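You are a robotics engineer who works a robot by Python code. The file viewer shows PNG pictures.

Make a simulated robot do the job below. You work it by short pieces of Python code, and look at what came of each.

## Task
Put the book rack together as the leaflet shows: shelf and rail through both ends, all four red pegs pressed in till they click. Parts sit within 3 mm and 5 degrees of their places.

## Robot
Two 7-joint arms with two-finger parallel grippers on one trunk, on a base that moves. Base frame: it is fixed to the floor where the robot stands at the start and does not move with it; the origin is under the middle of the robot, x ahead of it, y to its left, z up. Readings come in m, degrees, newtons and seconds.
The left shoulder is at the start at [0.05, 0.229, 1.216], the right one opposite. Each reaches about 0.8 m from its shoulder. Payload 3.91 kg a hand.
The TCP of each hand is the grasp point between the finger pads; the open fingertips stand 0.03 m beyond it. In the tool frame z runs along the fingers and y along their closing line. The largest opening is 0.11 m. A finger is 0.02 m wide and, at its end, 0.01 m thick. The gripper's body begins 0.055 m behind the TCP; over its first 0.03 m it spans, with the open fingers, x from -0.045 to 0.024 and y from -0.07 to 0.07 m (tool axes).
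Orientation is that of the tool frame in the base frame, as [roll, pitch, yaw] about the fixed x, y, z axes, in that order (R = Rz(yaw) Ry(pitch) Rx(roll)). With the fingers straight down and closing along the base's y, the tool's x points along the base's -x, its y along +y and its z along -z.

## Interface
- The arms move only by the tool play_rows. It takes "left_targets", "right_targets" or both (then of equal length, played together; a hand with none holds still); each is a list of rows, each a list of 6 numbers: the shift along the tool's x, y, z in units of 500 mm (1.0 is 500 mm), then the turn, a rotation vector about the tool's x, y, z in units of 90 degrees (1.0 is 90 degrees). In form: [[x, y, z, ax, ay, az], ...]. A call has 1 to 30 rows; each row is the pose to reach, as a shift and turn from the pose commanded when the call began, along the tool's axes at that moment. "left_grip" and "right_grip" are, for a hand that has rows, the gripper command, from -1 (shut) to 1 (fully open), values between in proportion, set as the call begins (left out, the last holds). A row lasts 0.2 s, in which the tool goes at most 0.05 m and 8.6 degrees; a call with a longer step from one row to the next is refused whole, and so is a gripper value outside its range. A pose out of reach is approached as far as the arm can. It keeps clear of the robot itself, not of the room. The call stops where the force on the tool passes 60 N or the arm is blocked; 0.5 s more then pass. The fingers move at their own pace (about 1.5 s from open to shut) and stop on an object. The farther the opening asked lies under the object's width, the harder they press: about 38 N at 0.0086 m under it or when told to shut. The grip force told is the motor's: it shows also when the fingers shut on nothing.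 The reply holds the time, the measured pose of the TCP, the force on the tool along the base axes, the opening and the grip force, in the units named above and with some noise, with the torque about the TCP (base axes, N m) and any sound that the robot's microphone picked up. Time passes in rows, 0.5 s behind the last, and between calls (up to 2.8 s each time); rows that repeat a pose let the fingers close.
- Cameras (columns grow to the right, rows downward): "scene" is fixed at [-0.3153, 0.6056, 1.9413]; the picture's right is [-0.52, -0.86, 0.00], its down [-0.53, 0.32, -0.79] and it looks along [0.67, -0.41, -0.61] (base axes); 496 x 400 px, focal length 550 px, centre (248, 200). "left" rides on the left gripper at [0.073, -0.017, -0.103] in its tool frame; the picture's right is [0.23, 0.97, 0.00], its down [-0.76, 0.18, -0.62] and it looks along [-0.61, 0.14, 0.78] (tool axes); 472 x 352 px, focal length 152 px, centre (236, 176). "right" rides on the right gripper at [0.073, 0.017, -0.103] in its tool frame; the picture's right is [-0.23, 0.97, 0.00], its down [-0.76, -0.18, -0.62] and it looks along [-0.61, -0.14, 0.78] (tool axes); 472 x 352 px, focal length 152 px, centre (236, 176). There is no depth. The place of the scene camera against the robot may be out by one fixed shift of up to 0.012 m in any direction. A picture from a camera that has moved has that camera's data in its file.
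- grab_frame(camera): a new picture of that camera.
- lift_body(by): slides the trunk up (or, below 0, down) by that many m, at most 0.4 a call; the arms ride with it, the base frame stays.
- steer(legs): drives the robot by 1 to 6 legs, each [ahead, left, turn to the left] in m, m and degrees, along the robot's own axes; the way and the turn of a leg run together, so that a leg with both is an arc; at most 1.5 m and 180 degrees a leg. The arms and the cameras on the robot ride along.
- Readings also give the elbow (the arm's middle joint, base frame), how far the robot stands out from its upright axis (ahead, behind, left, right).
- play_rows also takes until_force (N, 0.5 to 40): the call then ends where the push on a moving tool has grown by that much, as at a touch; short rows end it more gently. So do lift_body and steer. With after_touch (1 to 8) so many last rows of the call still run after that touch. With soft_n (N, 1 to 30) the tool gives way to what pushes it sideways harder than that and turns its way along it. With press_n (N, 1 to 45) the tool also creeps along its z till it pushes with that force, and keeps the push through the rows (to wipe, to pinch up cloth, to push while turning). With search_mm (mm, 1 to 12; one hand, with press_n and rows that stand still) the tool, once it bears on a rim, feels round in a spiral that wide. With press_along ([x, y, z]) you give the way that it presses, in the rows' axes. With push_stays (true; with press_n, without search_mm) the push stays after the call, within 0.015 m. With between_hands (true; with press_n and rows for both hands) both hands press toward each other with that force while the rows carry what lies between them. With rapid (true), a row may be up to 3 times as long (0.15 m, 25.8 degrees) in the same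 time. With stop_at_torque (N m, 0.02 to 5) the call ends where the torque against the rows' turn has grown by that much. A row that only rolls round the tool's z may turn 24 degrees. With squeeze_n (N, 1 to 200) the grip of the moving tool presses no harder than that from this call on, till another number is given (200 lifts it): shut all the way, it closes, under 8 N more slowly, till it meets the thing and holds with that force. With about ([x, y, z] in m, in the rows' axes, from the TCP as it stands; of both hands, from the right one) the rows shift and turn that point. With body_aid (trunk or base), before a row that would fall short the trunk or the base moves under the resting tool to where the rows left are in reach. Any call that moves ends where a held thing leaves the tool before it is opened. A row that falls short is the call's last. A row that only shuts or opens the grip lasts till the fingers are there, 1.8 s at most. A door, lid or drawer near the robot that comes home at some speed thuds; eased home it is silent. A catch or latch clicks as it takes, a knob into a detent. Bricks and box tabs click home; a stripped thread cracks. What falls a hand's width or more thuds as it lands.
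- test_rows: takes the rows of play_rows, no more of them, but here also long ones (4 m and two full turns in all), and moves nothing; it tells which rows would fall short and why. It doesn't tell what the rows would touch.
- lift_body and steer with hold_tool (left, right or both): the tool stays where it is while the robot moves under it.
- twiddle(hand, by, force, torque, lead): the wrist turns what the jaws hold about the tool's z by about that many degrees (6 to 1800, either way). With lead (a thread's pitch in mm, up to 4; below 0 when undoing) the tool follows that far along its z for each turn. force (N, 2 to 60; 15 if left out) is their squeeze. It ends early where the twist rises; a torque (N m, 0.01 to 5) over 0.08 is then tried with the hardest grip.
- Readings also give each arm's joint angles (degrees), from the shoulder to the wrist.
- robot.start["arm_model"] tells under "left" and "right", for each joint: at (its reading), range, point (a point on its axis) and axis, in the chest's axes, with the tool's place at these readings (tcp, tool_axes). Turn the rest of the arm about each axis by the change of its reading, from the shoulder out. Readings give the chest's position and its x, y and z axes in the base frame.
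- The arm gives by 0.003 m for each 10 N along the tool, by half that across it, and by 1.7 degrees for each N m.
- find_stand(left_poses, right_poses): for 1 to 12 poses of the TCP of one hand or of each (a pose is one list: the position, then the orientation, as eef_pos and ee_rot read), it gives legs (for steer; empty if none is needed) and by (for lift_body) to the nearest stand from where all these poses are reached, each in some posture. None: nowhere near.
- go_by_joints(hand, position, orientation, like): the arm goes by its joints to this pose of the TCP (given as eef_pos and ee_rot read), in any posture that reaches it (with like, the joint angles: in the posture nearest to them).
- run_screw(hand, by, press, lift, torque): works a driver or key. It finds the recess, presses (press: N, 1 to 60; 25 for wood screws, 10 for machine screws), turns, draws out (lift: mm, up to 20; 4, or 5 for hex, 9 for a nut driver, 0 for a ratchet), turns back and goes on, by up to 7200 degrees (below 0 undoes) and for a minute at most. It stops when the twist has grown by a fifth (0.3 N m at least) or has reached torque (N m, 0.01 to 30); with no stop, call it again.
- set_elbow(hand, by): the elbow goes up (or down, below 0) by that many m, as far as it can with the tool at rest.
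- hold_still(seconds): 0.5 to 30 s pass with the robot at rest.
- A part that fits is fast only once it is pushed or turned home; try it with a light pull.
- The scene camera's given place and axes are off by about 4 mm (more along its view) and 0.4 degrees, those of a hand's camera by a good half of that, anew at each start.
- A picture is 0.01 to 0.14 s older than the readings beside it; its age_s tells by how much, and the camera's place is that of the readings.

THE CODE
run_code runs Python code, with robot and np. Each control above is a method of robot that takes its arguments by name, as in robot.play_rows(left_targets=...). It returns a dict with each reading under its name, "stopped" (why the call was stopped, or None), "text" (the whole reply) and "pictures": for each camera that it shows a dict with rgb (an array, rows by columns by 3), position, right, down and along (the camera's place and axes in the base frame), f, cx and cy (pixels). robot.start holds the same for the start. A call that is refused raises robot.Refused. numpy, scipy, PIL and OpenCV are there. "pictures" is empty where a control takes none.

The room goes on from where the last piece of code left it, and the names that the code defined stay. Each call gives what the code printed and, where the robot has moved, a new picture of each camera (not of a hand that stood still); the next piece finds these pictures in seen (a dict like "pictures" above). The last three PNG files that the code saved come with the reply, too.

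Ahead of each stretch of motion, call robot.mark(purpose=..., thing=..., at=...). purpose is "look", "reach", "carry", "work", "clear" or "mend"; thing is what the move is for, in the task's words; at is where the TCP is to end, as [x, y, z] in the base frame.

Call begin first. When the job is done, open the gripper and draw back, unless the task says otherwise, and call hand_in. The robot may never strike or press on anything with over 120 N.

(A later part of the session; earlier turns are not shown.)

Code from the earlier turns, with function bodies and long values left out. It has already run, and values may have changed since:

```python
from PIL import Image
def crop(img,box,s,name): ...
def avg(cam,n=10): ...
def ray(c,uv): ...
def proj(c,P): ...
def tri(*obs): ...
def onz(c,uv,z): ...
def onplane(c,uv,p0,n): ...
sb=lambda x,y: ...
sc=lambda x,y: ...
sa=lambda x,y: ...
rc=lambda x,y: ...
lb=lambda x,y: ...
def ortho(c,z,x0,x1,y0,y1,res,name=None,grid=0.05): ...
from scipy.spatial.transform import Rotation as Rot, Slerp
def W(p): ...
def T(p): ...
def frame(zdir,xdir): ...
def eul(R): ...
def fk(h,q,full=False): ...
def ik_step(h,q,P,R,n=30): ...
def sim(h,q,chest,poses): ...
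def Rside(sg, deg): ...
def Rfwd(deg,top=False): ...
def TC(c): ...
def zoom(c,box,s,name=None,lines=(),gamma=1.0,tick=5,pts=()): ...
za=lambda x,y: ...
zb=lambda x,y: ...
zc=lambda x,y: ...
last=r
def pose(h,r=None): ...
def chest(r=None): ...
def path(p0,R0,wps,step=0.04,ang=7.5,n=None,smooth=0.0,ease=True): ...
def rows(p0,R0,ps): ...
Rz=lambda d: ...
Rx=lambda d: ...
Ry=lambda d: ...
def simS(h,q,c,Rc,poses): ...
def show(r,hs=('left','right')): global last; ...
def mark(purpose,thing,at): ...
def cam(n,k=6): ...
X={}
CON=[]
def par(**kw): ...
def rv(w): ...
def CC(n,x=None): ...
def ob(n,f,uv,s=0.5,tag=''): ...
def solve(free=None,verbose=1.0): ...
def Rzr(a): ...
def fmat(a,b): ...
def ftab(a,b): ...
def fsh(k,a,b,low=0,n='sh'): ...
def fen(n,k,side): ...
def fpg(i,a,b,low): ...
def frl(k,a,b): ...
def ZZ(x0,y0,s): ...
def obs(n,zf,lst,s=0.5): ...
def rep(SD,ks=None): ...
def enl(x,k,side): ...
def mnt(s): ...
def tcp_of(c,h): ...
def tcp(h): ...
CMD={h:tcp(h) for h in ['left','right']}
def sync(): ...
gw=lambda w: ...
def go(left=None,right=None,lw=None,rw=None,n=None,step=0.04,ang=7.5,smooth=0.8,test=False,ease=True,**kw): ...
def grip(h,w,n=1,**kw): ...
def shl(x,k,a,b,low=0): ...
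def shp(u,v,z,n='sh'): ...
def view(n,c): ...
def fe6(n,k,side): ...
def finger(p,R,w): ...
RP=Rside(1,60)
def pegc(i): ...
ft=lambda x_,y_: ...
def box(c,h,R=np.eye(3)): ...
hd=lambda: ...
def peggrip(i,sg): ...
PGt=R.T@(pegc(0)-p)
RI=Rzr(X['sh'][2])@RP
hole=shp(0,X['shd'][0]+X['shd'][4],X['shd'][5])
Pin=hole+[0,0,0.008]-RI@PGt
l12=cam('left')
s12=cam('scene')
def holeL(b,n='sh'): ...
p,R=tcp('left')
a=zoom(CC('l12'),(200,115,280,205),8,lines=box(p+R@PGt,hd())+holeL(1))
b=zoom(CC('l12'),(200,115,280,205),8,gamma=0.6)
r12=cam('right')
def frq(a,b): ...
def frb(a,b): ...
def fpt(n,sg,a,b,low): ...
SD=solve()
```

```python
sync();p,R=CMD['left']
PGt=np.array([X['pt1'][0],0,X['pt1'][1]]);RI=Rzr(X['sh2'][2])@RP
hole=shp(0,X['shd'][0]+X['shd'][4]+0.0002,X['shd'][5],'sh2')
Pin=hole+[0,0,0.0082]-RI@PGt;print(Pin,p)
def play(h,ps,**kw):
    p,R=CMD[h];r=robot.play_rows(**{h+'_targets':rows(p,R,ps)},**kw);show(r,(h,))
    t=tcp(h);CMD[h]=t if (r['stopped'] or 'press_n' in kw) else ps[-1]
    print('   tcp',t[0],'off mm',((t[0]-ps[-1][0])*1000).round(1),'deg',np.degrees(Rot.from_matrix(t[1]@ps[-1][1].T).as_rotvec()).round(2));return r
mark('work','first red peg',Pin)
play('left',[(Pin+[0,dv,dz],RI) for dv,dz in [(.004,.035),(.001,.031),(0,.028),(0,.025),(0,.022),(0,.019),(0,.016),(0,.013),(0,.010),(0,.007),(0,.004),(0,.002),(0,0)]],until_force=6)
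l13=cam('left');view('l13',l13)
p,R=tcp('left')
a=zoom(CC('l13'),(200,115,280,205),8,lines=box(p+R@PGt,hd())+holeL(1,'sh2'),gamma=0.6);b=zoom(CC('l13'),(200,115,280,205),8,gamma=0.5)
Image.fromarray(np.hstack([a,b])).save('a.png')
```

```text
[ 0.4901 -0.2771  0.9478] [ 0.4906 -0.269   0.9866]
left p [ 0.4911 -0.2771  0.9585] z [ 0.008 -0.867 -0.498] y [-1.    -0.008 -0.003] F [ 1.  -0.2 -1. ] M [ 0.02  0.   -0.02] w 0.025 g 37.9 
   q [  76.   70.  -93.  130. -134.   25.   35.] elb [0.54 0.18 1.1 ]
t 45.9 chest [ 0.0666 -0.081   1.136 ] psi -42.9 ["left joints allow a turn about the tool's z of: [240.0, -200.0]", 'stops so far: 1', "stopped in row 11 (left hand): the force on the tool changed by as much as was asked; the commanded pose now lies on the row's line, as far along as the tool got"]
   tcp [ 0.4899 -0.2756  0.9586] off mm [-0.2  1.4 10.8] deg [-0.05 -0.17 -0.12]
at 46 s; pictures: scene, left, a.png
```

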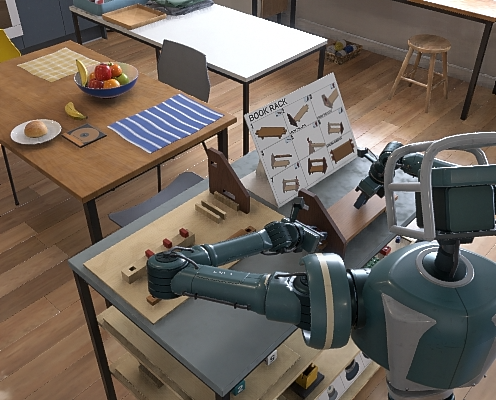

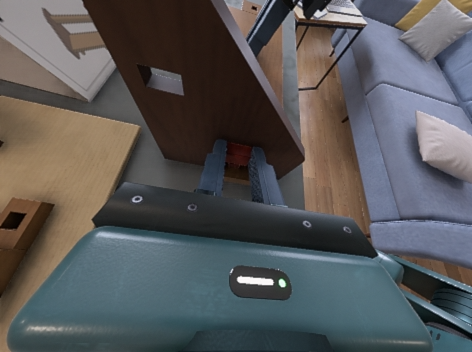

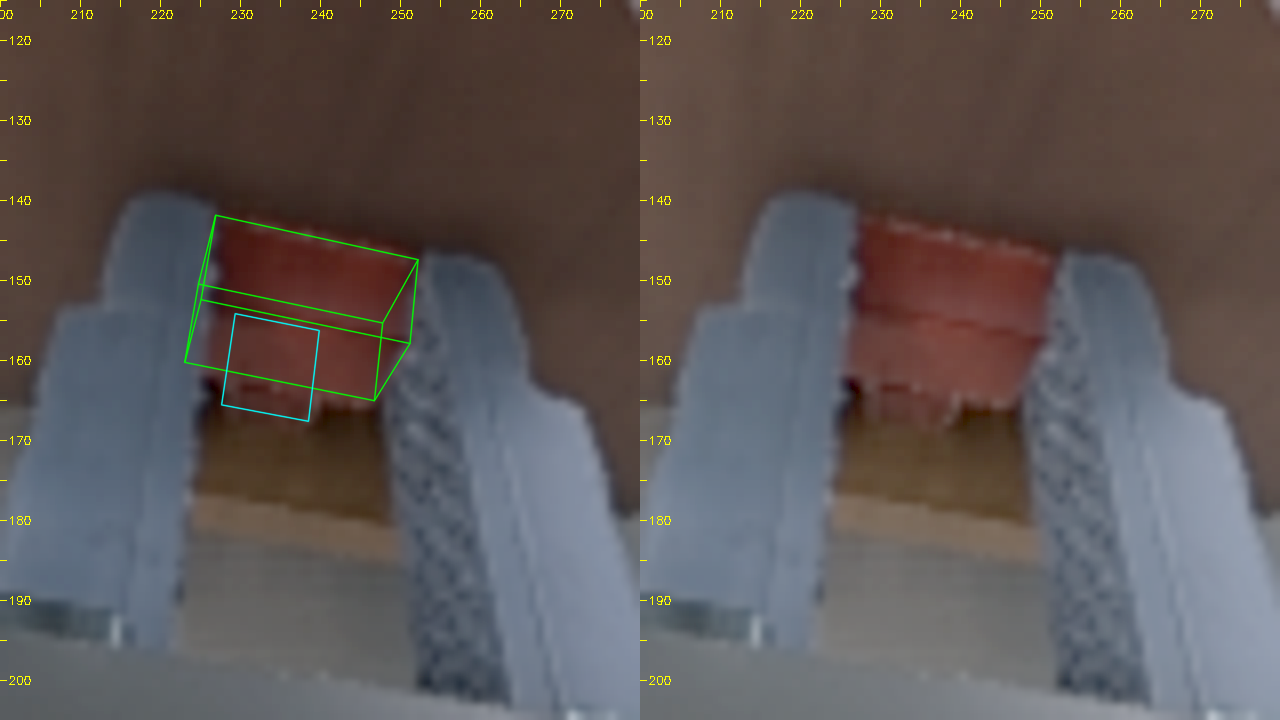

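```python
p,R=CMD['left']
b0=np.array([p[0]+0.0002,p[1]-0.0003,Pin[2]])
play('left',[(b0+[0,0,dz],R) for dz in [.008,.006,.004,.002,0,-.0015,-.003,-.004,-.005,-.006]],until_force=30)
l13=cam('left');view('l13',l13)
p,R=tcp('left')
a=zoom(CC('l13'),(200,115,280,205),8,lines=box(p+R@PGt,hd())+holeL(1,'sh2'),gamma=0.6);b=zoom(CC('l13'),(200,115,280,205),8,gamma=0.5)
Image.fromarray(np.hstack([a,b])).save('a.png')
```

```text
left p [ 0.4902 -0.2765  0.9502] z [ 0.009 -0.873 -0.488] y [-1.    -0.007 -0.006] F [ 2.9  4.1 12.9] M [-0.12 -0.04  0.04] w 0.025 g 38.2 
   q [  73.   70.  -92.  129. -138.   24.   37.] elb [0.54 0.18 1.1 ]
t 48.2 chest [ 0.0664 -0.0804  1.1366] psi -42.9 ["left joints allow a turn about the tool's z of: [240.0, -200.0]", 'heard: snap', 'stops so far: 1']
   tcp [ 0.49   -0.276   0.9499] off mm [-0.1 -0.1  8.1] deg [-0.75 -0.22 -0.02]
at 48 s; pictures: scene, left, a.png
```

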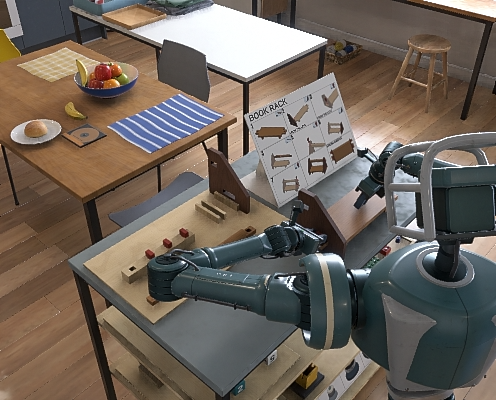

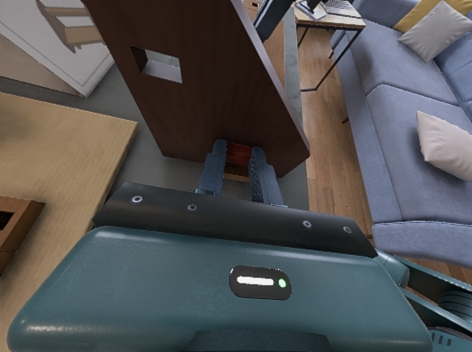

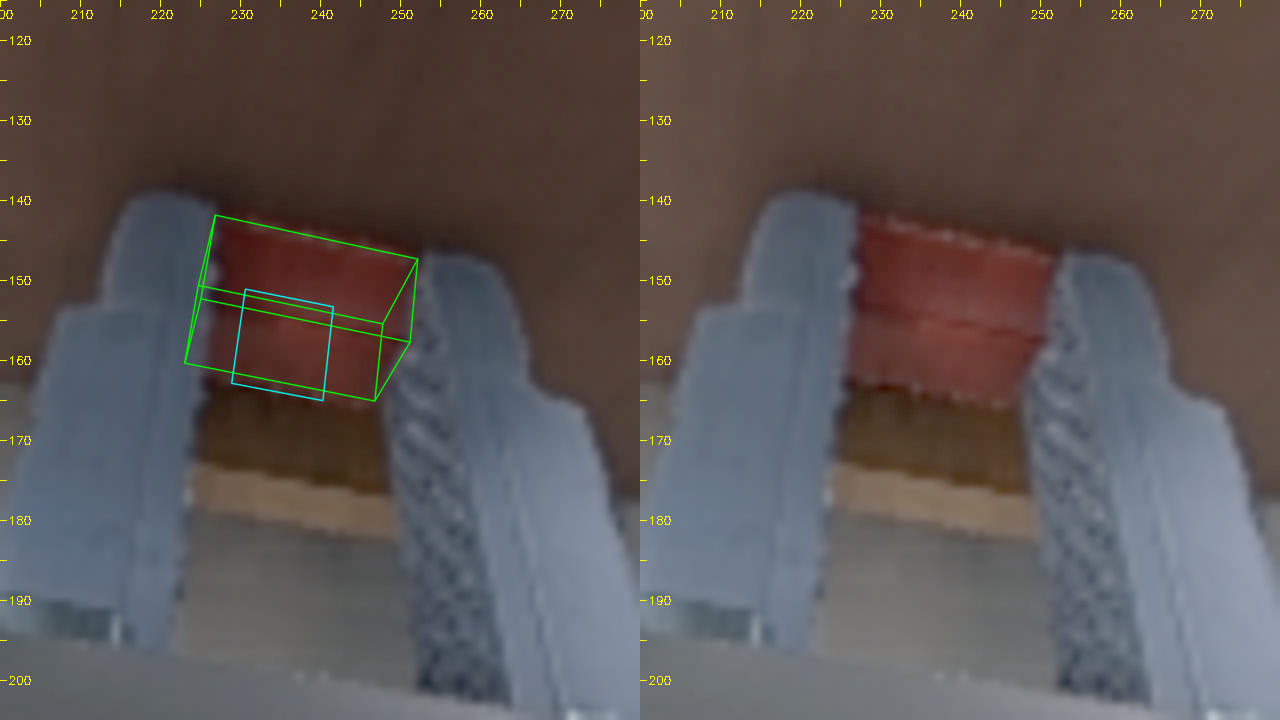

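```python
p,R=CMD['left']
play('left',[(p+[0,0,-0.0015],R),(p+[0,0,-0.003],R)],until_force=14)
l14=cam('left');a=zoom(l14,(200,125,280,195),7,gamma=0.5)
p,R=CMD['left']
play('left',[(p+[0,0,d],R) for d in [.004,.007,.009,.0105,.012]],until_force=26)
l14=cam('left');b=zoom(l14,(200,125,280,195),7,gamma=0.5)
Image.fromarray(np.hstack([a,b])).save('a.png')
```

```text
left p [ 0.49   -0.2763  0.95  ] z [ 0.01  -0.875 -0.483] y [-1.    -0.007 -0.008] F [ 3.3  5.9 20. ] M [-0.19 -0.08  0.07] w 0.025 g 38.3 
   q [  72.   70.  -91.  129. -139.   23.   37.] elb [0.54 0.18 1.1 ]
t 49.0 chest [ 0.0662 -0.0802  1.1367] psi -42.9 ["left joints allow a turn about the tool's z of: [240.0, -200.0]", 'stops so far: 1']
   tcp [ 0.4902 -0.2753  0.9496] off mm [ 0.1  0.7 10.8] deg [-1.04 -0.27 -0.03]
left p [ 0.4902 -0.2777  0.9504] z [ 0.008 -0.863 -0.505] y [-1.    -0.009  0.   ] F [ 1.6 -1.2 -3.5] M [ 0.02 -0.1   0.05] w 0.025 g 38.0 
   q [  74.   70.  -92.  129. -136.   25.   36.] elb [0.54 0.18 1.1 ]
t 50.4 chest [ 0.0662 -0.0802  1.1354] psi -42.9 ["left joints allow a turn about the tool's z of: [240.0, -200.0]", 'stops so far: 1']
   tcp [ 0.4911 -0.2771  0.9504] off mm [ 1.  -1.1 -0.4] deg [0.2  0.24 0.06]
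at 50 s; pictures: scene, a.png
```

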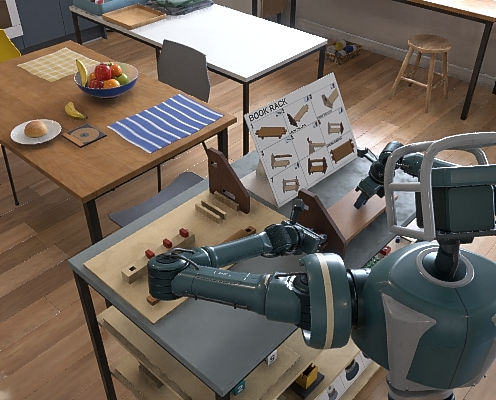

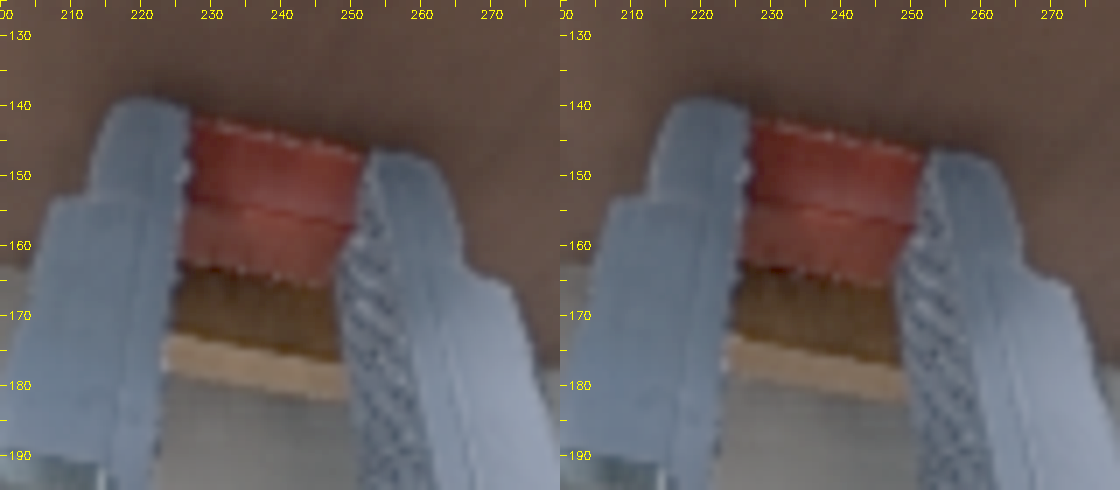

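```python
mark('clear','first red peg',CMD['left'][0]+[0,0.05,0.04])
p,R=CMD['left']
go(left=[(p+[0,0.0005,-0.0008],R)],lw=0.046,n=2)
sync();p,R=CMD['left'];pr,Rr=CMD['right']
RR=Rzr(X['rl'][2])@Rside(1,30)
tipR=np.r_[X['rl'][:2],X['zt']+X['mt']]+Rzr(X['rl'][2])@[0,0.02,0.0085]
GR=tipR-0.0293*RR[:,2];print(GR)
RS=Rz(20)@Rfwd(75,True);tipS=np.array([0.553,-0.57,0.962]);PS=tipS-0.0293*RS[:,2]
wl=[(p+[0.005,0.05,0.035],R),(GR+[-0.01,0,0.065],RR),(GR+[0,0,0.032],RR)]
wr=[(pr+[0,-0.005,0.025],Rr),(PS,RS)]
go(left=wl,right=wr,test=True)
simS('right',last['right_joint angles'],*chest(),[(str(i),*w) for i,w in enumerate(wr)])
mark('reach','rail',GR)
go(left=wl,right=wr,step=0.035)
l15=cam('left');view('l15',l15);r15=cam('right');view('r15',r15);s15=cam('scene');view('s15',s15)
def railL(x=None):
    c=np.r_[X['rl'][:2],X['zt']+X['mt']+0.007];return box(c,np.array([0.012,0.191,0.0065]),Rzr(X['rl'][2]))
zoom(CC('l15'),(150,0,330,210),5,'a.png',lines=railL()+finger(*tcp('left'),0.046));zoom(r15,(0,60,200,240),5,'b.png',gamma=0.6);zoom(s15,(285,180,365,270),10,'c.png',gamma=0.7);
```

```text
left p [ 0.491  -0.2768  0.9496] z [ 0.008 -0.863 -0.505] y [-1.    -0.009  0.   ] F [-0.6 -0.  -0.5] M [-0.04 -0.03  0.02] w 0.0463 g 0.1 
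   q [  74.   70.  -92.  129. -136.   24.   36.] elb [0.54 0.18 1.1 ]
t 51.9 chest [ 0.066  -0.08    1.1355] psi -42.9 ["left joints allow a turn about the tool's z of: [240.0, -200.0]", 'stops so far: 1']
   left tcp [ 0.4902 -0.2761  0.9493] off mm [ 0.1 -0.6 -0.7] deg [0.24 0.21 0.14]
[ 0.6739 -0.007   0.9208]
11 every row is in reach
right 0 [ 90.  17. -86.  70. -95.  74.  11.] err 0.0000 elbow [ 0.12 -0.54  1.14]
right 1 [ 61.  21. -52.  57. -65.  43. -65.] err 0.0000 elbow [ 0.07 -0.53  1.  ]
left p [ 0.6754 -0.0091  0.953 ] z [-0.008 -0.501 -0.865] y [-1.     0.01   0.003] F [ 0.3 -0.5  0.4] M [-0.01 -0.01  0.  ] w 0.0463 g 0.0 
   q [ 86.  97. -90. 101. -68.  66. -49.] elb [0.46 0.29 1.14]
right p [ 0.5257 -0.5778  0.9623] z [ 0.907  0.331 -0.26 ] y [ 0.344 -0.939  0.005] F [0.2 0.4 0.2] M [-0.04  0.01 -0.01] w 0.0205 g 0.0 
   q [ 61.  21. -52.  57. -65.  42. -66.] elb [ 0.07 -0.53  1.  ]
t 55.5 chest [ 0.0654 -0.0806  1.1345] psi -42.9 ["left joints allow a turn about the tool's z of: [120.0, -220.0]", "right joints allow a turn about the tool's z of: [290.0, -110.0]", 'stops so far: 1']
   left tcp [ 0.6748 -0.0087  0.9543] off mm [ 0.9 -1.7  1.5] deg [ 0.01  0.16 -0.38]
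   right tcp [ 0.5257 -0.5796  0.9634] off mm [-0.7  0.1 -6.2] deg [-0.32  0.04  0.07]
at 56 s; pictures: scene, right, left, a.png, b.png, c.png
```

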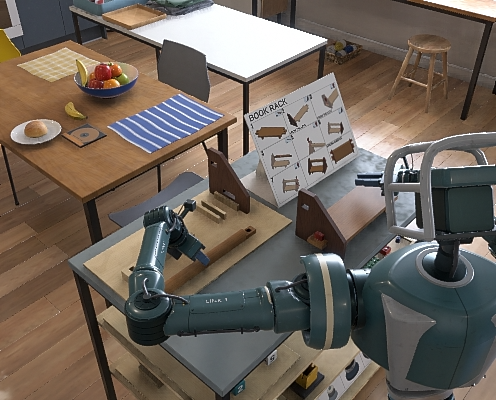

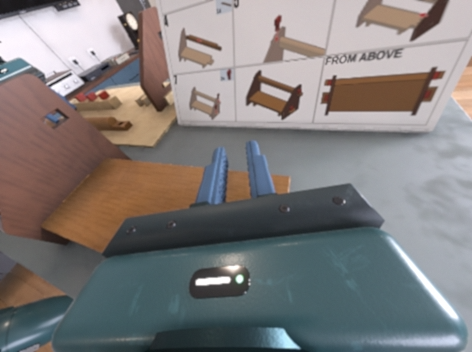

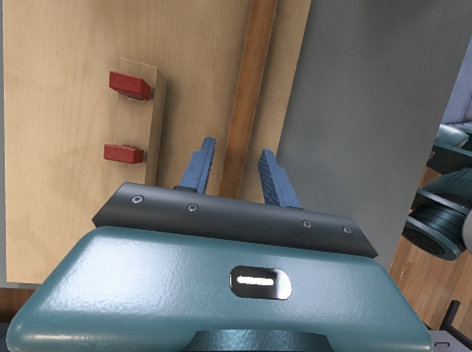

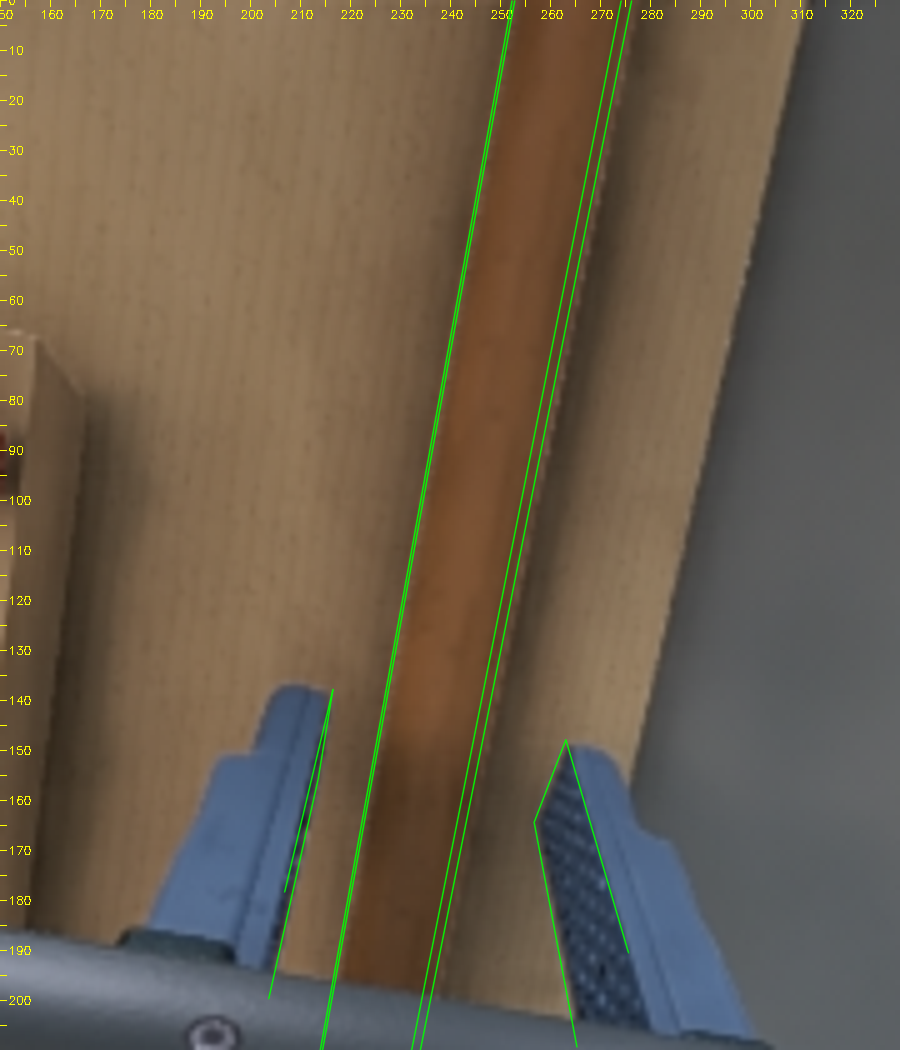

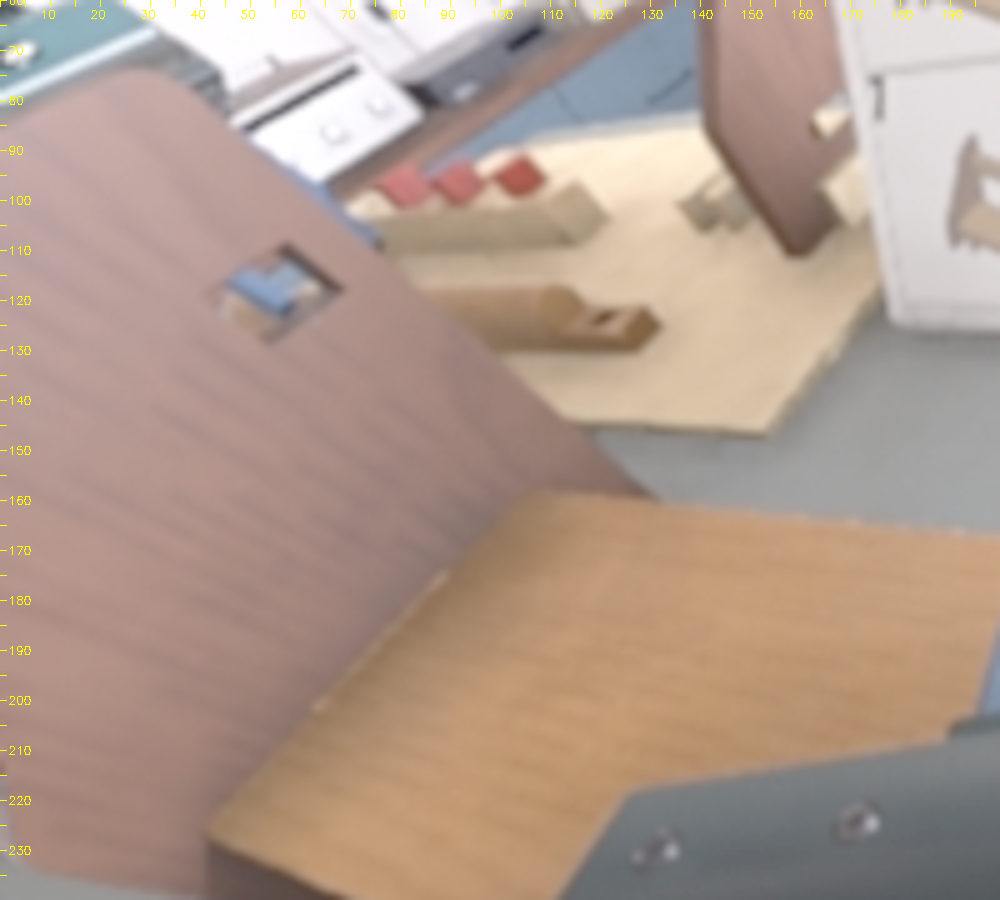

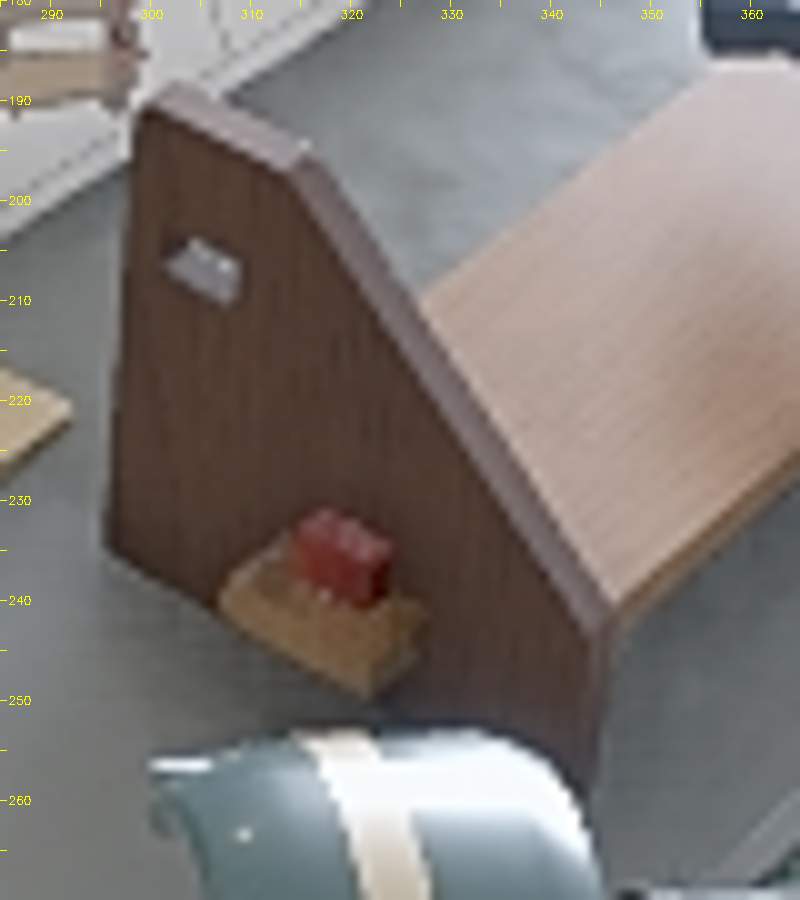

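```python
sync()
GR2=GR+[-0.0003,-0.001,0.0005]
go(left=[(GR2,Rz(-0.1)@RR)],step=0.012)
l16=cam('left');view('l16',l16);t16=tcp('left');q16=pose('left')
grip('left',0)
l17=cam('left');view('l17',l17);t17=tcp('left');q17=pose('left');r17=cam('right');view('r17',r17)
print(t17[0])
a=zoom(CC('l16'),(190,0,300,210),5,lines=railL());b=zoom(CC('l17'),(190,0,300,210),5,lines=railL())
Image.fromarray(np.hstack([a,b])).save('a.png');zoom(r17,(30,90,160,170),9,'b.png',gamma=1.2);
```

```text
left p [ 0.6753 -0.0069  0.9192] z [-0.002 -0.503 -0.864] y [-1.    -0.002  0.003] F [-0.1  0.1 -0.1] M [ 0.01 -0.01  0.01] w 0.0463 g 0.1 
   q [ 83.  96. -93. 100. -68.  60. -51.] elb [0.46 0.29 1.13]
t 56.6 chest [ 0.0655 -0.0805  1.1345] psi -42.9 ["left joints allow a turn about the tool's z of: [120.0, -220.0]", 'stops so far: 1']
   left tcp [ 0.6756 -0.0077  0.9198] off mm [ 2.   0.3 -1.5] deg [-0.05  0.24  0.22]
left p [ 0.6752 -0.007   0.9195] z [-0.003 -0.503 -0.864] y [-1.     0.     0.003] F [-0.4  0.7  0. ] M [-0.03 -0.06 -0.03] w 0.0234 g 38.1 
   q [ 83.  96. -93. 100. -68.  60. -51.] elb [0.46 0.29 1.13]
t 57.4 chest [ 0.0654 -0.0805  1.1345] psi -42.9 ["left joints allow a turn about the tool's z of: [120.0, -220.0]", 'stops so far: 1']
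[ 0.6755 -0.0077  0.9201]
at 57 s; pictures: scene, left, a.png, b.png
```

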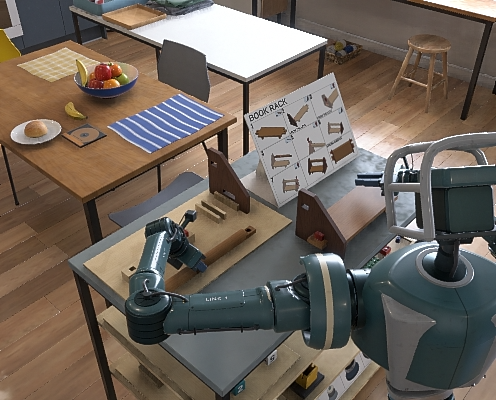

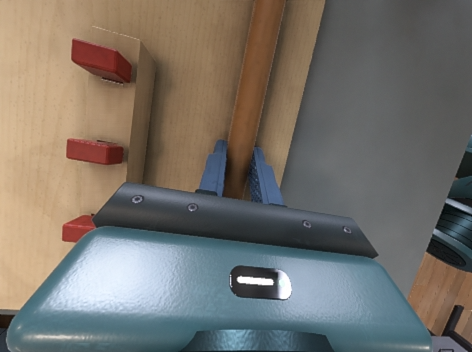

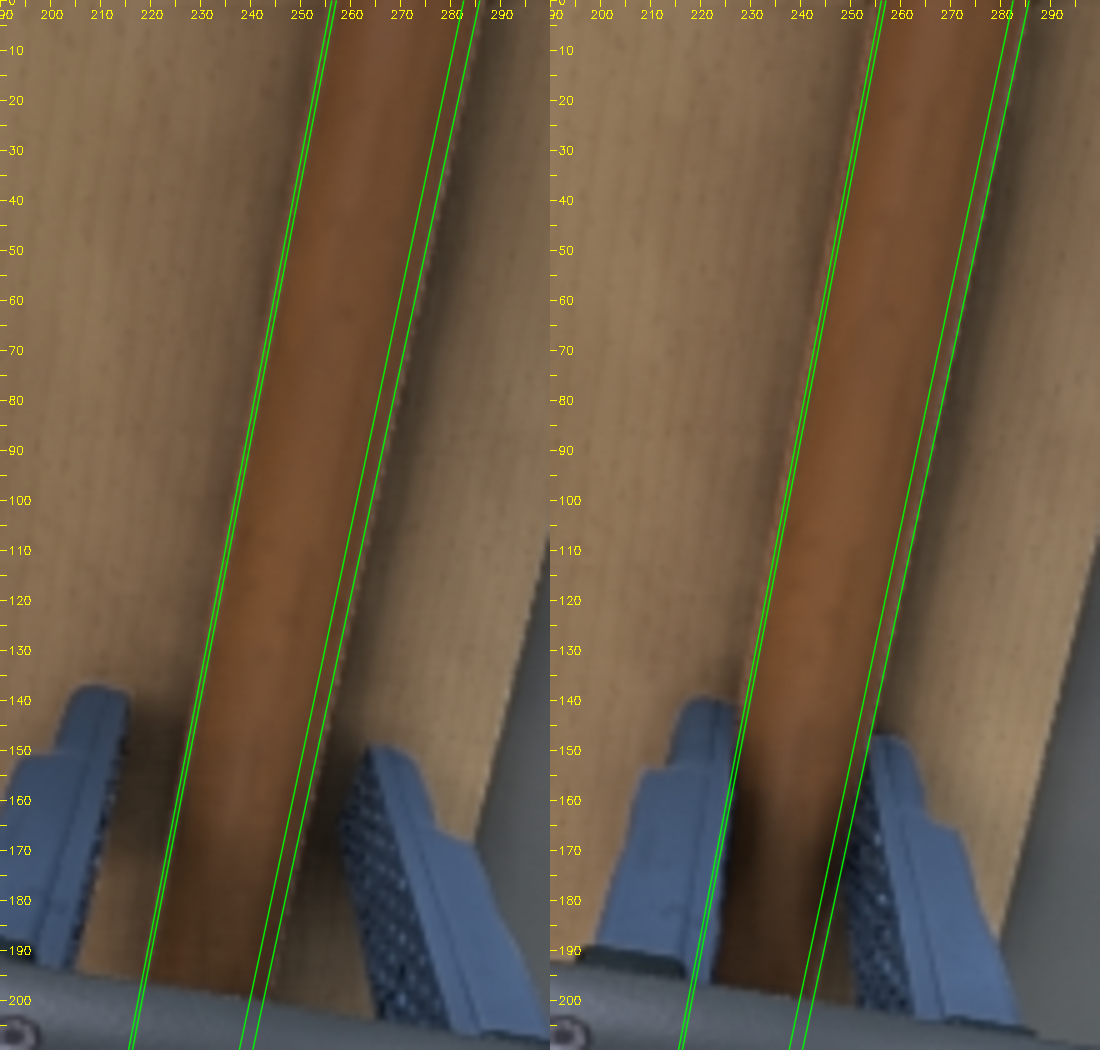

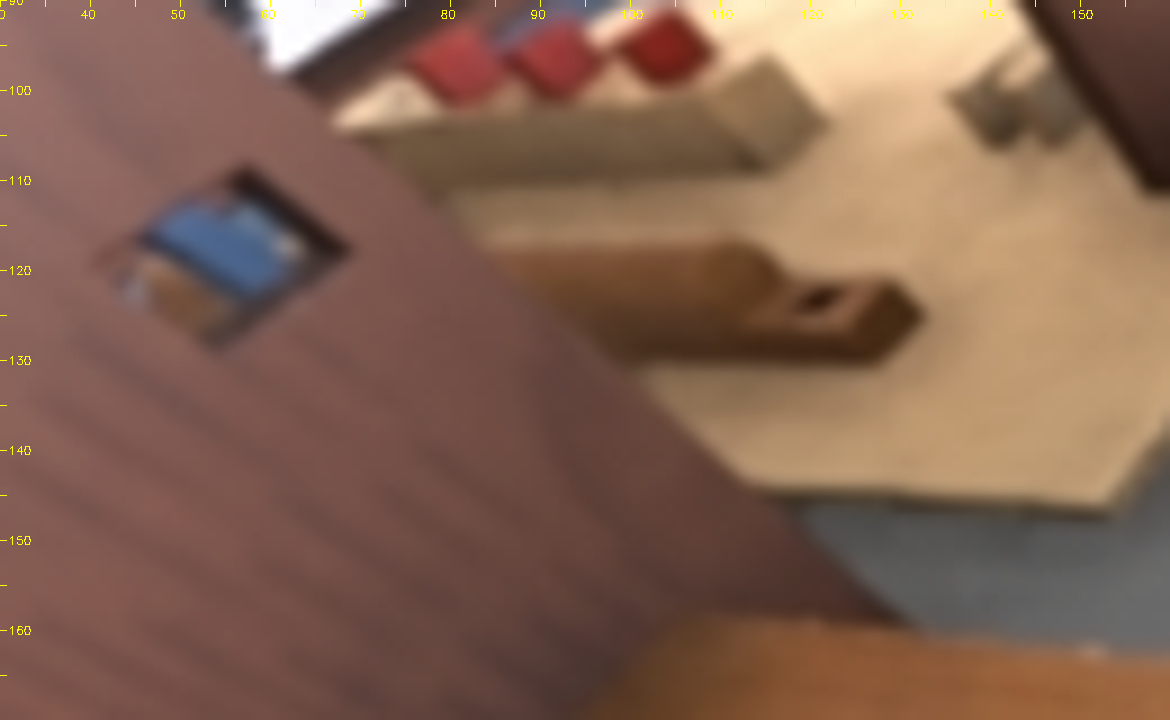

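```python
par(sh3=(X['sh2'],[.001,.001,.004]),a17=(X['a12'],[.001,.001,.0005,.015,.004,.008]))
obs('r17',ZZ(30,90,9),[(fe6('a17',('u',1,1),-1),(246,161)),(fe6('a17',('u',1,-1),-1),(358,250)),(fe6('a17',('u',-1,-1),-1),(216,356)),(fe6('a17',('u',-1,1),-1),(88,265)),(fpg(3,0,0,.5),(665,52))],0.5)
obs('r15',ZZ(0,60,5),[(fsh('c',-1,1,0,'sh3'),(203,832)),(fsh('c',1,1,0,'sh3'),(530,486))],0.7)
SD=solve(['sh3','a17','v_r17','v_r15'],9);rep(SD,['sh3','a17','v_r17'])
uh=fe6('a17',('u',0,0),-1)(X);print('upper hole inner face',uh)
sync();p,R=CMD['left']
RLt=R.T@(np.array([p[0],X['rl'][1]+0.1912,X['zt']+X['mt']+0.0068])-p);RLt[1]=0;print(RLt)
Rin=Rzr(X['sh3'][2])@Rside(1,30.1);ax=Rzr(X['sh3'][2])@[0,1,0]
Pseat=uh+0.0412*ax-Rin@RLt;Ppre=Pseat-0.047*ax;print(Pseat,Ppre)
wl=[(p+[0,0,0.04],R),([0.648,-0.15,1.065],Rin),([0.625,Ppre[1]-0.02,1.06],Rin),(Ppre+[0.02,-0.02,0.008],Rin),(Ppre,Rin)]
go(left=wl,test=True);simS('left',last['left_joint angles'],*chest(),[(str(i),*w) for i,w in enumerate(wl)])
```

```text
sh3 [ 0.4927 -0.4741  0.0081] +- [0.0007 0.0009 0.0036]
a17 [ 0.4919 -0.317   0.9163 -0.0077 -0.0019  0.0125] +- [0.0007 0.0009 0.0004 0.0134 0.0037 0.0078]
v_r17 [-0.      0.0002  0.      0.0001 -0.0004 -0.0003] +- [0.0005 0.0004 0.0005 0.0013 0.0012 0.0013]
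upper hole inner face [ 0.5527 -0.3224  0.998 ]
[-0.1494  0.     -0.0559]
[ 0.5536 -0.4384  1.0245] [ 0.554  -0.4854  1.0245]
18 every row is in reach
left 0 [ 86.  97. -88. 101. -68.  67. -48.] err 0.0000 elbow [0.46 0.29 1.14]
left 1 [ 96.  76. -79. 102. -75.  77. -20.] err 0.0001 elbow [0.53 0.21 1.15]
left 2 [ 97.   7. -82.  32. -82.  72. -22.] err 0.0001 elbow [ 0.5  -0.14  1.17]
left 3 [ 94.  13. -85.  53. -86.  67.  -7.] err 0.0000 elbow [ 0.52 -0.12  1.16]
left 4 [ 94.  19. -87.  65. -88.  66.   0.] err 0.0000 elbow [ 0.53 -0.09  1.16]
at 57 s; pictures: scene
```

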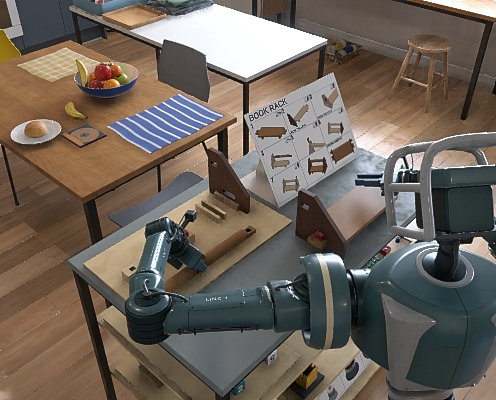

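```python
P,e=tri((CC('s0'),sa(65,385)),(CC('l4'),(94.5,198)),(CC('l3'),(120.5,144)));print(P,e,onz(CC('s0'),sa(305,1035),0.885))
assert P[0]>0.76
mark('carry','rail',Ppre)
go(left=wl,step=0.03)
l18=cam('left');view('l18',l18);r18=cam('right',10);view('r18',r18);s18=cam('scene');view('s18',s18)
p,R=tcp('left');tp=p+R@RLt;print('tip by kin',tp,pose('left')[0]+pose('left')[1]@RLt)
def uhL(n,side): return [(np.array([fe6(n,('u',a,b),side)(X) for a,b in [(1,1),(1,-1),(-1,-1),(-1,1),(1,1)]]),(0,255,255))]
zoom(CC('r18'),(25,90,115,150),13,'a.png',lines=box(tp-0.0206*ax,np.array([.012,.0206,.0064]),Rzr(X['sh3'][2]))+uhL('a17',-1),gamma=0.8);zoom(CC('r18'),(25,90,115,150),13,'b.png',gamma=0.8);
```

```text
[ 0.8485 -0.378   1.1411] [array([-0.8,  0.3]), array([-3.2,  0.3]), array([ 0.3, -0.1])] [ 0.6903 -0.3663  0.885 ]
left p [ 0.5521 -0.4846  1.0251] z [ 0.012 -0.504 -0.863] y [-1.    -0.009 -0.009] F [-0.1  0.4 -1.8] M [ 0.05 -0.01  0.01] w 0.0234 g 38.3 
   q [ 95.  19. -89.  67. -88.  64.   1.] elb [ 0.54 -0.09  1.16]
t 62.7 chest [ 0.0658 -0.0812  1.1366] psi -42.9 ["left joints allow a turn about the tool's z of: [170.0, -170.0]", 'stops so far: 1']
   left tcp [ 0.5519 -0.4852  1.0236] off mm [-2.1  0.2 -1. ] deg [-0.18 -0.42  0.17]
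tip by kin [ 0.5504 -0.328   0.9966] [ 0.5509 -0.3274  0.998 ]
at 63 s; pictures: scene, left, a.png, b.png
```

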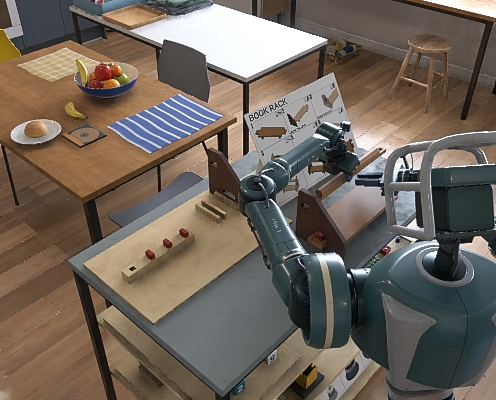

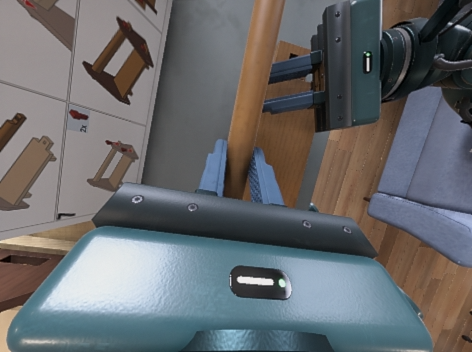

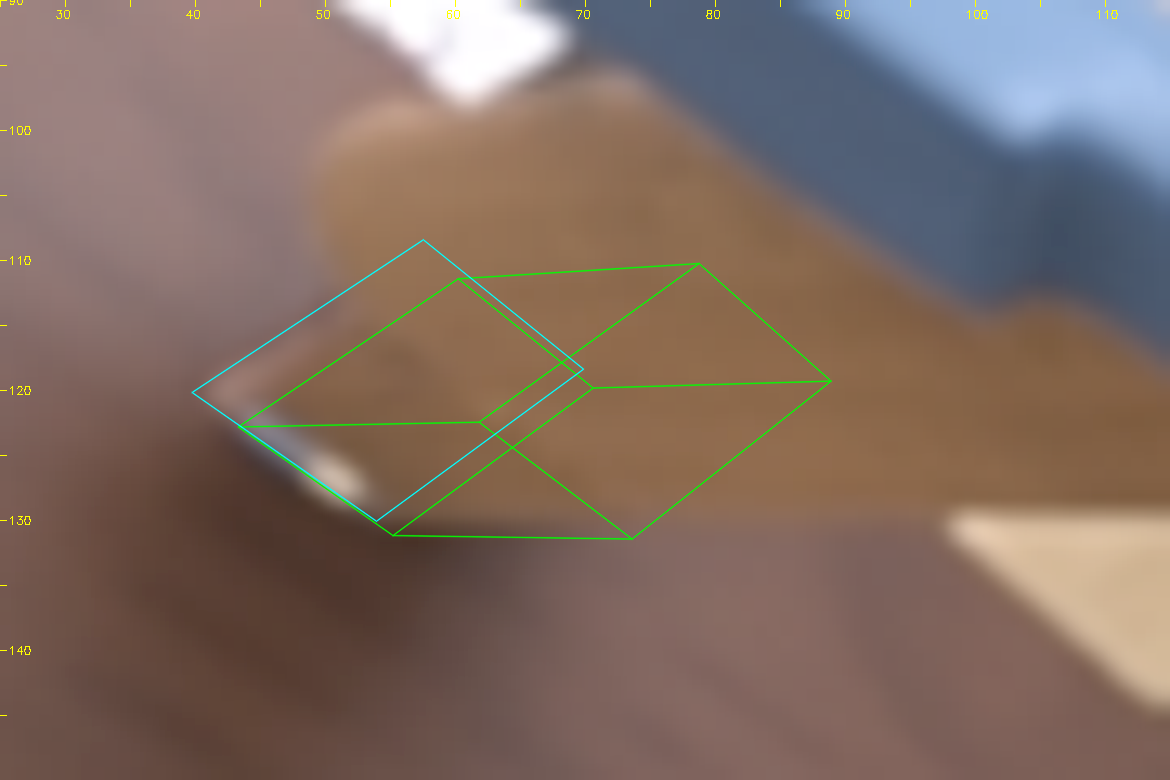

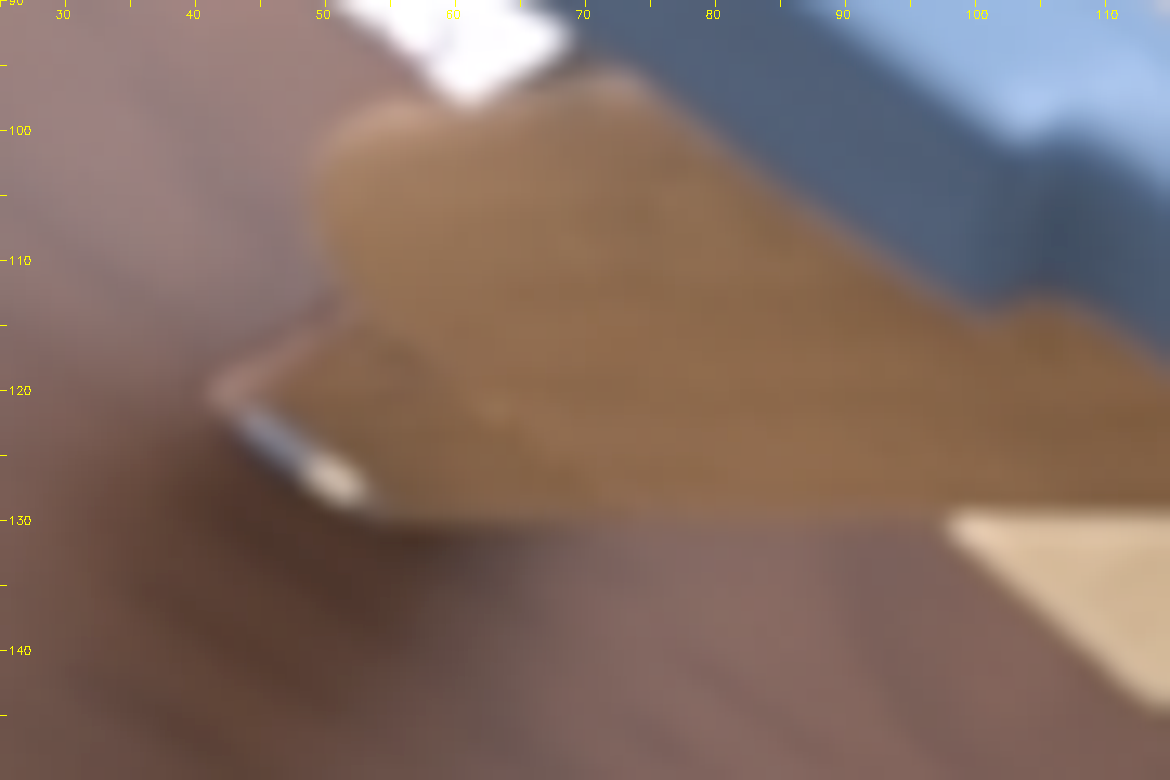

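```python
sync();p,R=CMD['left']
p1=p+[0.0018,0.001,0.0007]
mark('work','rail',p1+0.046*ax)
play('left',[(p1+d*ax,R) for d in [0,.0015,.003,.005,.007,.009,.011]],until_force=3)
r19=cam('right',10);view('r19',r19);s19=cam('scene')
p,R=tcp('left');tp=p+R@RLt;print(tp)
zoom(CC('r19'),(25,90,115,150),13,'a.png',lines=uhL('a17',-1),gamma=0.8)
d=np.clip(128+2*(r19['rgb'].astype(int)-r18['rgb']),0,255).astype(np.uint8);crop(d,(0,40,236,260),4,'b.png')
```

```text
left p [ 0.554  -0.4737  1.0252] z [ 0.012 -0.506 -0.862] y [-1.    -0.009 -0.009] F [ 0.6 -0.1 -2.6] M [-0.03 -0.    0.  ] w 0.0234 g 37.9 
   q [ 96.  22. -89.  70. -88.  64.   2.] elb [ 0.54 -0.08  1.17]
t 64.6 chest [ 0.066  -0.0812  1.1365] psi -42.9 ["left joints allow a turn about the tool's z of: [170.0, -170.0]", 'stops so far: 1']
   tcp [ 0.554  -0.4718  1.0256] off mm [0.4 1.4 1.3] deg [-0.11 -0.03 -0.02]
[ 0.5526 -0.3146  0.9982]
at 65 s; pictures: scene, left, a.png, b.png
```

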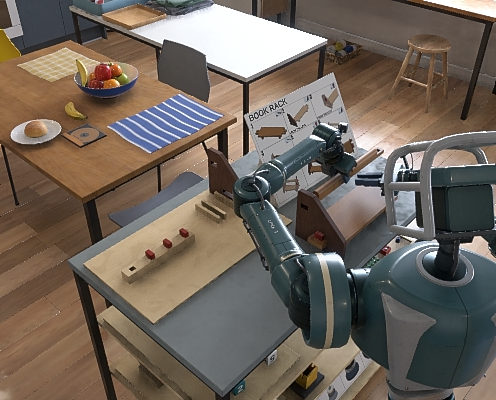

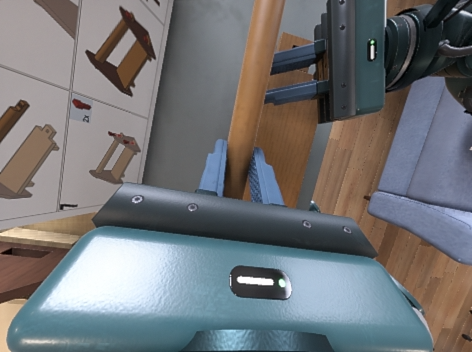

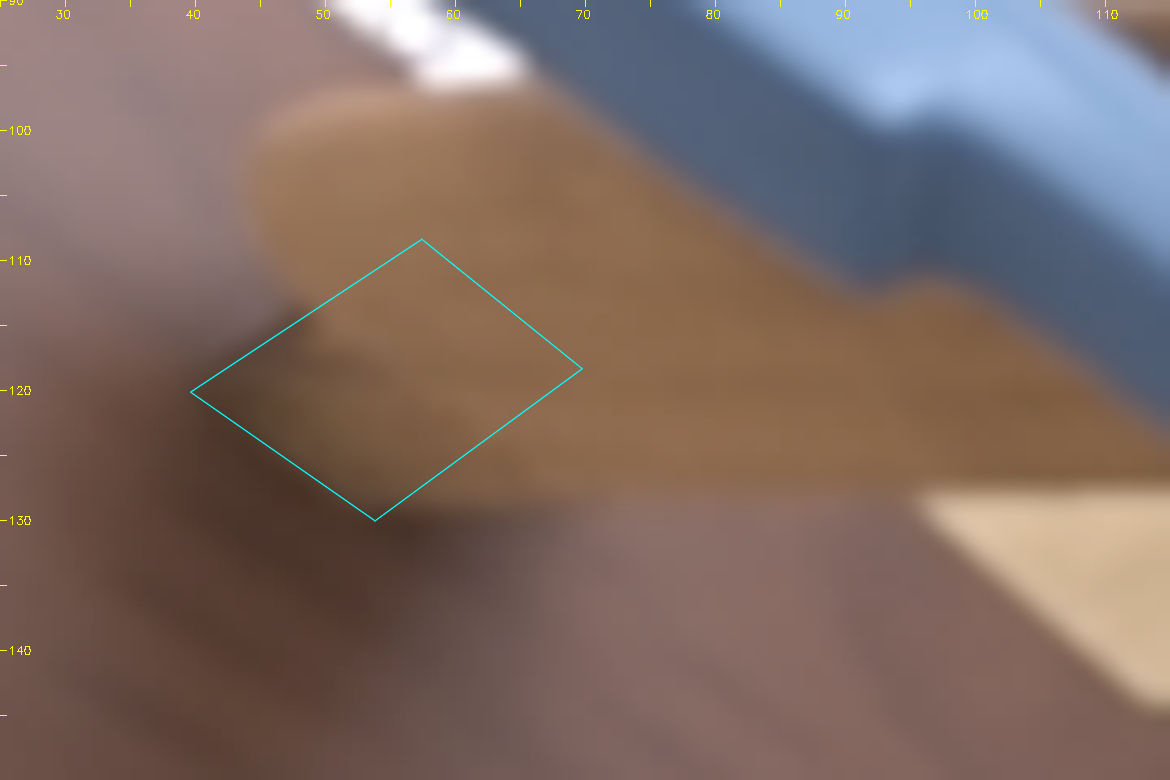

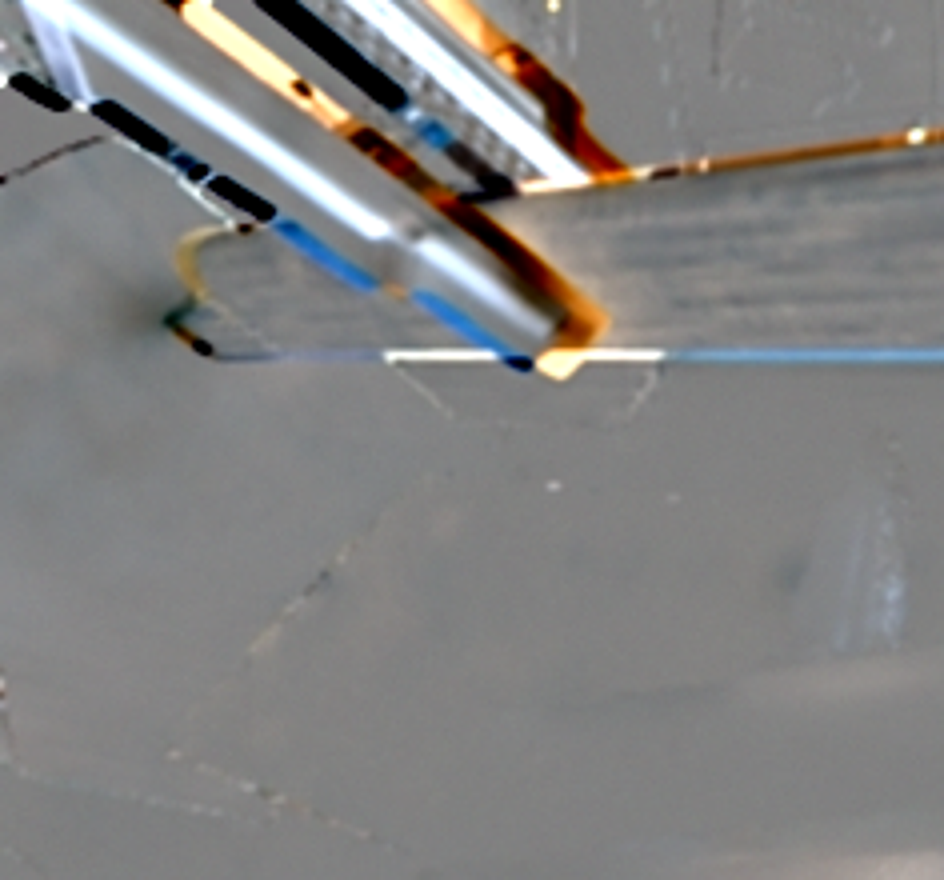

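```python
p,R=CMD['left']
play('left',[(p+d*ax+[0,0,-0.0004],R) for d in [.004,.009,.014,.019,.024,.028,.031,.033,.0348]],until_force=3)
r20=cam('right',10);view('r20',r20);s20=cam('scene');view('s20',s20)
d=np.clip(128+2*(r20['rgb'].astype(int)-r18['rgb']),0,255).astype(np.uint8);crop(d,(0,40,236,260),4,'b.png')
if not last['stopped']:
    CMD['right']=tcp('right')
    RS=Rz(20)@Rfwd(85,True);tipS=np.array([0.567,-0.57,0.9785-0.004]);PS=tipS-0.0293*RS[:,2]
    mark('reach','rail',PS)
    go(right=[(PS,RS)],step=0.008,ang=3)
r21=cam('right');view('r21',r21)
zoom(s20,(285,170,365,250),10,'a.png',gamma=0.7);zoom(r21,(150,70,330,210),6,'c.png');
```

```text
left p [ 0.5532 -0.4389  1.0243] z [ 0.005 -0.508 -0.862] y [-1.    -0.008 -0.002] F [ 0.9 -0.9 -3.5] M [-0.15  0.01  0.01] w 0.0234 g 37.8 
   q [ 96.  28. -89.  79. -88.  64.   5.] elb [ 0.55 -0.04  1.16]
t 66.7 chest [ 0.066  -0.0812  1.1365] psi -42.9 ["left joints allow a turn about the tool's z of: [170.0, -170.0]", 'stops so far: 1']
   tcp [ 0.5528 -0.4399  1.0264] off mm [-0.5 -1.5  2.5] deg [-0.13  0.45  0.01]
right p [ 0.5394 -0.5799  0.9752] z [ 0.934  0.347 -0.084] y [ 0.348 -0.937 -0.002] F [-0.5 -0.2  0.4] M [ 0.    0.   -0.02] w 0.0205 g 0.1 
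   q [ 58.  16. -43.  50. -58.  44. -79.] elb [ 0.09 -0.51  0.99]
t 68.2 chest [ 0.066  -0.0812  1.1365] psi -42.9 ["right joints allow a turn about the tool's z of: [290.0, -90.0]", 'stops so far: 1']
   right tcp [ 0.5399 -0.5798  0.9768] off mm [ 0.3  0.2 -0.2] deg [ 0.16 -0.16  0.28]
at 68 s; pictures: scene, right, left, b.png, a.png, c.png
```

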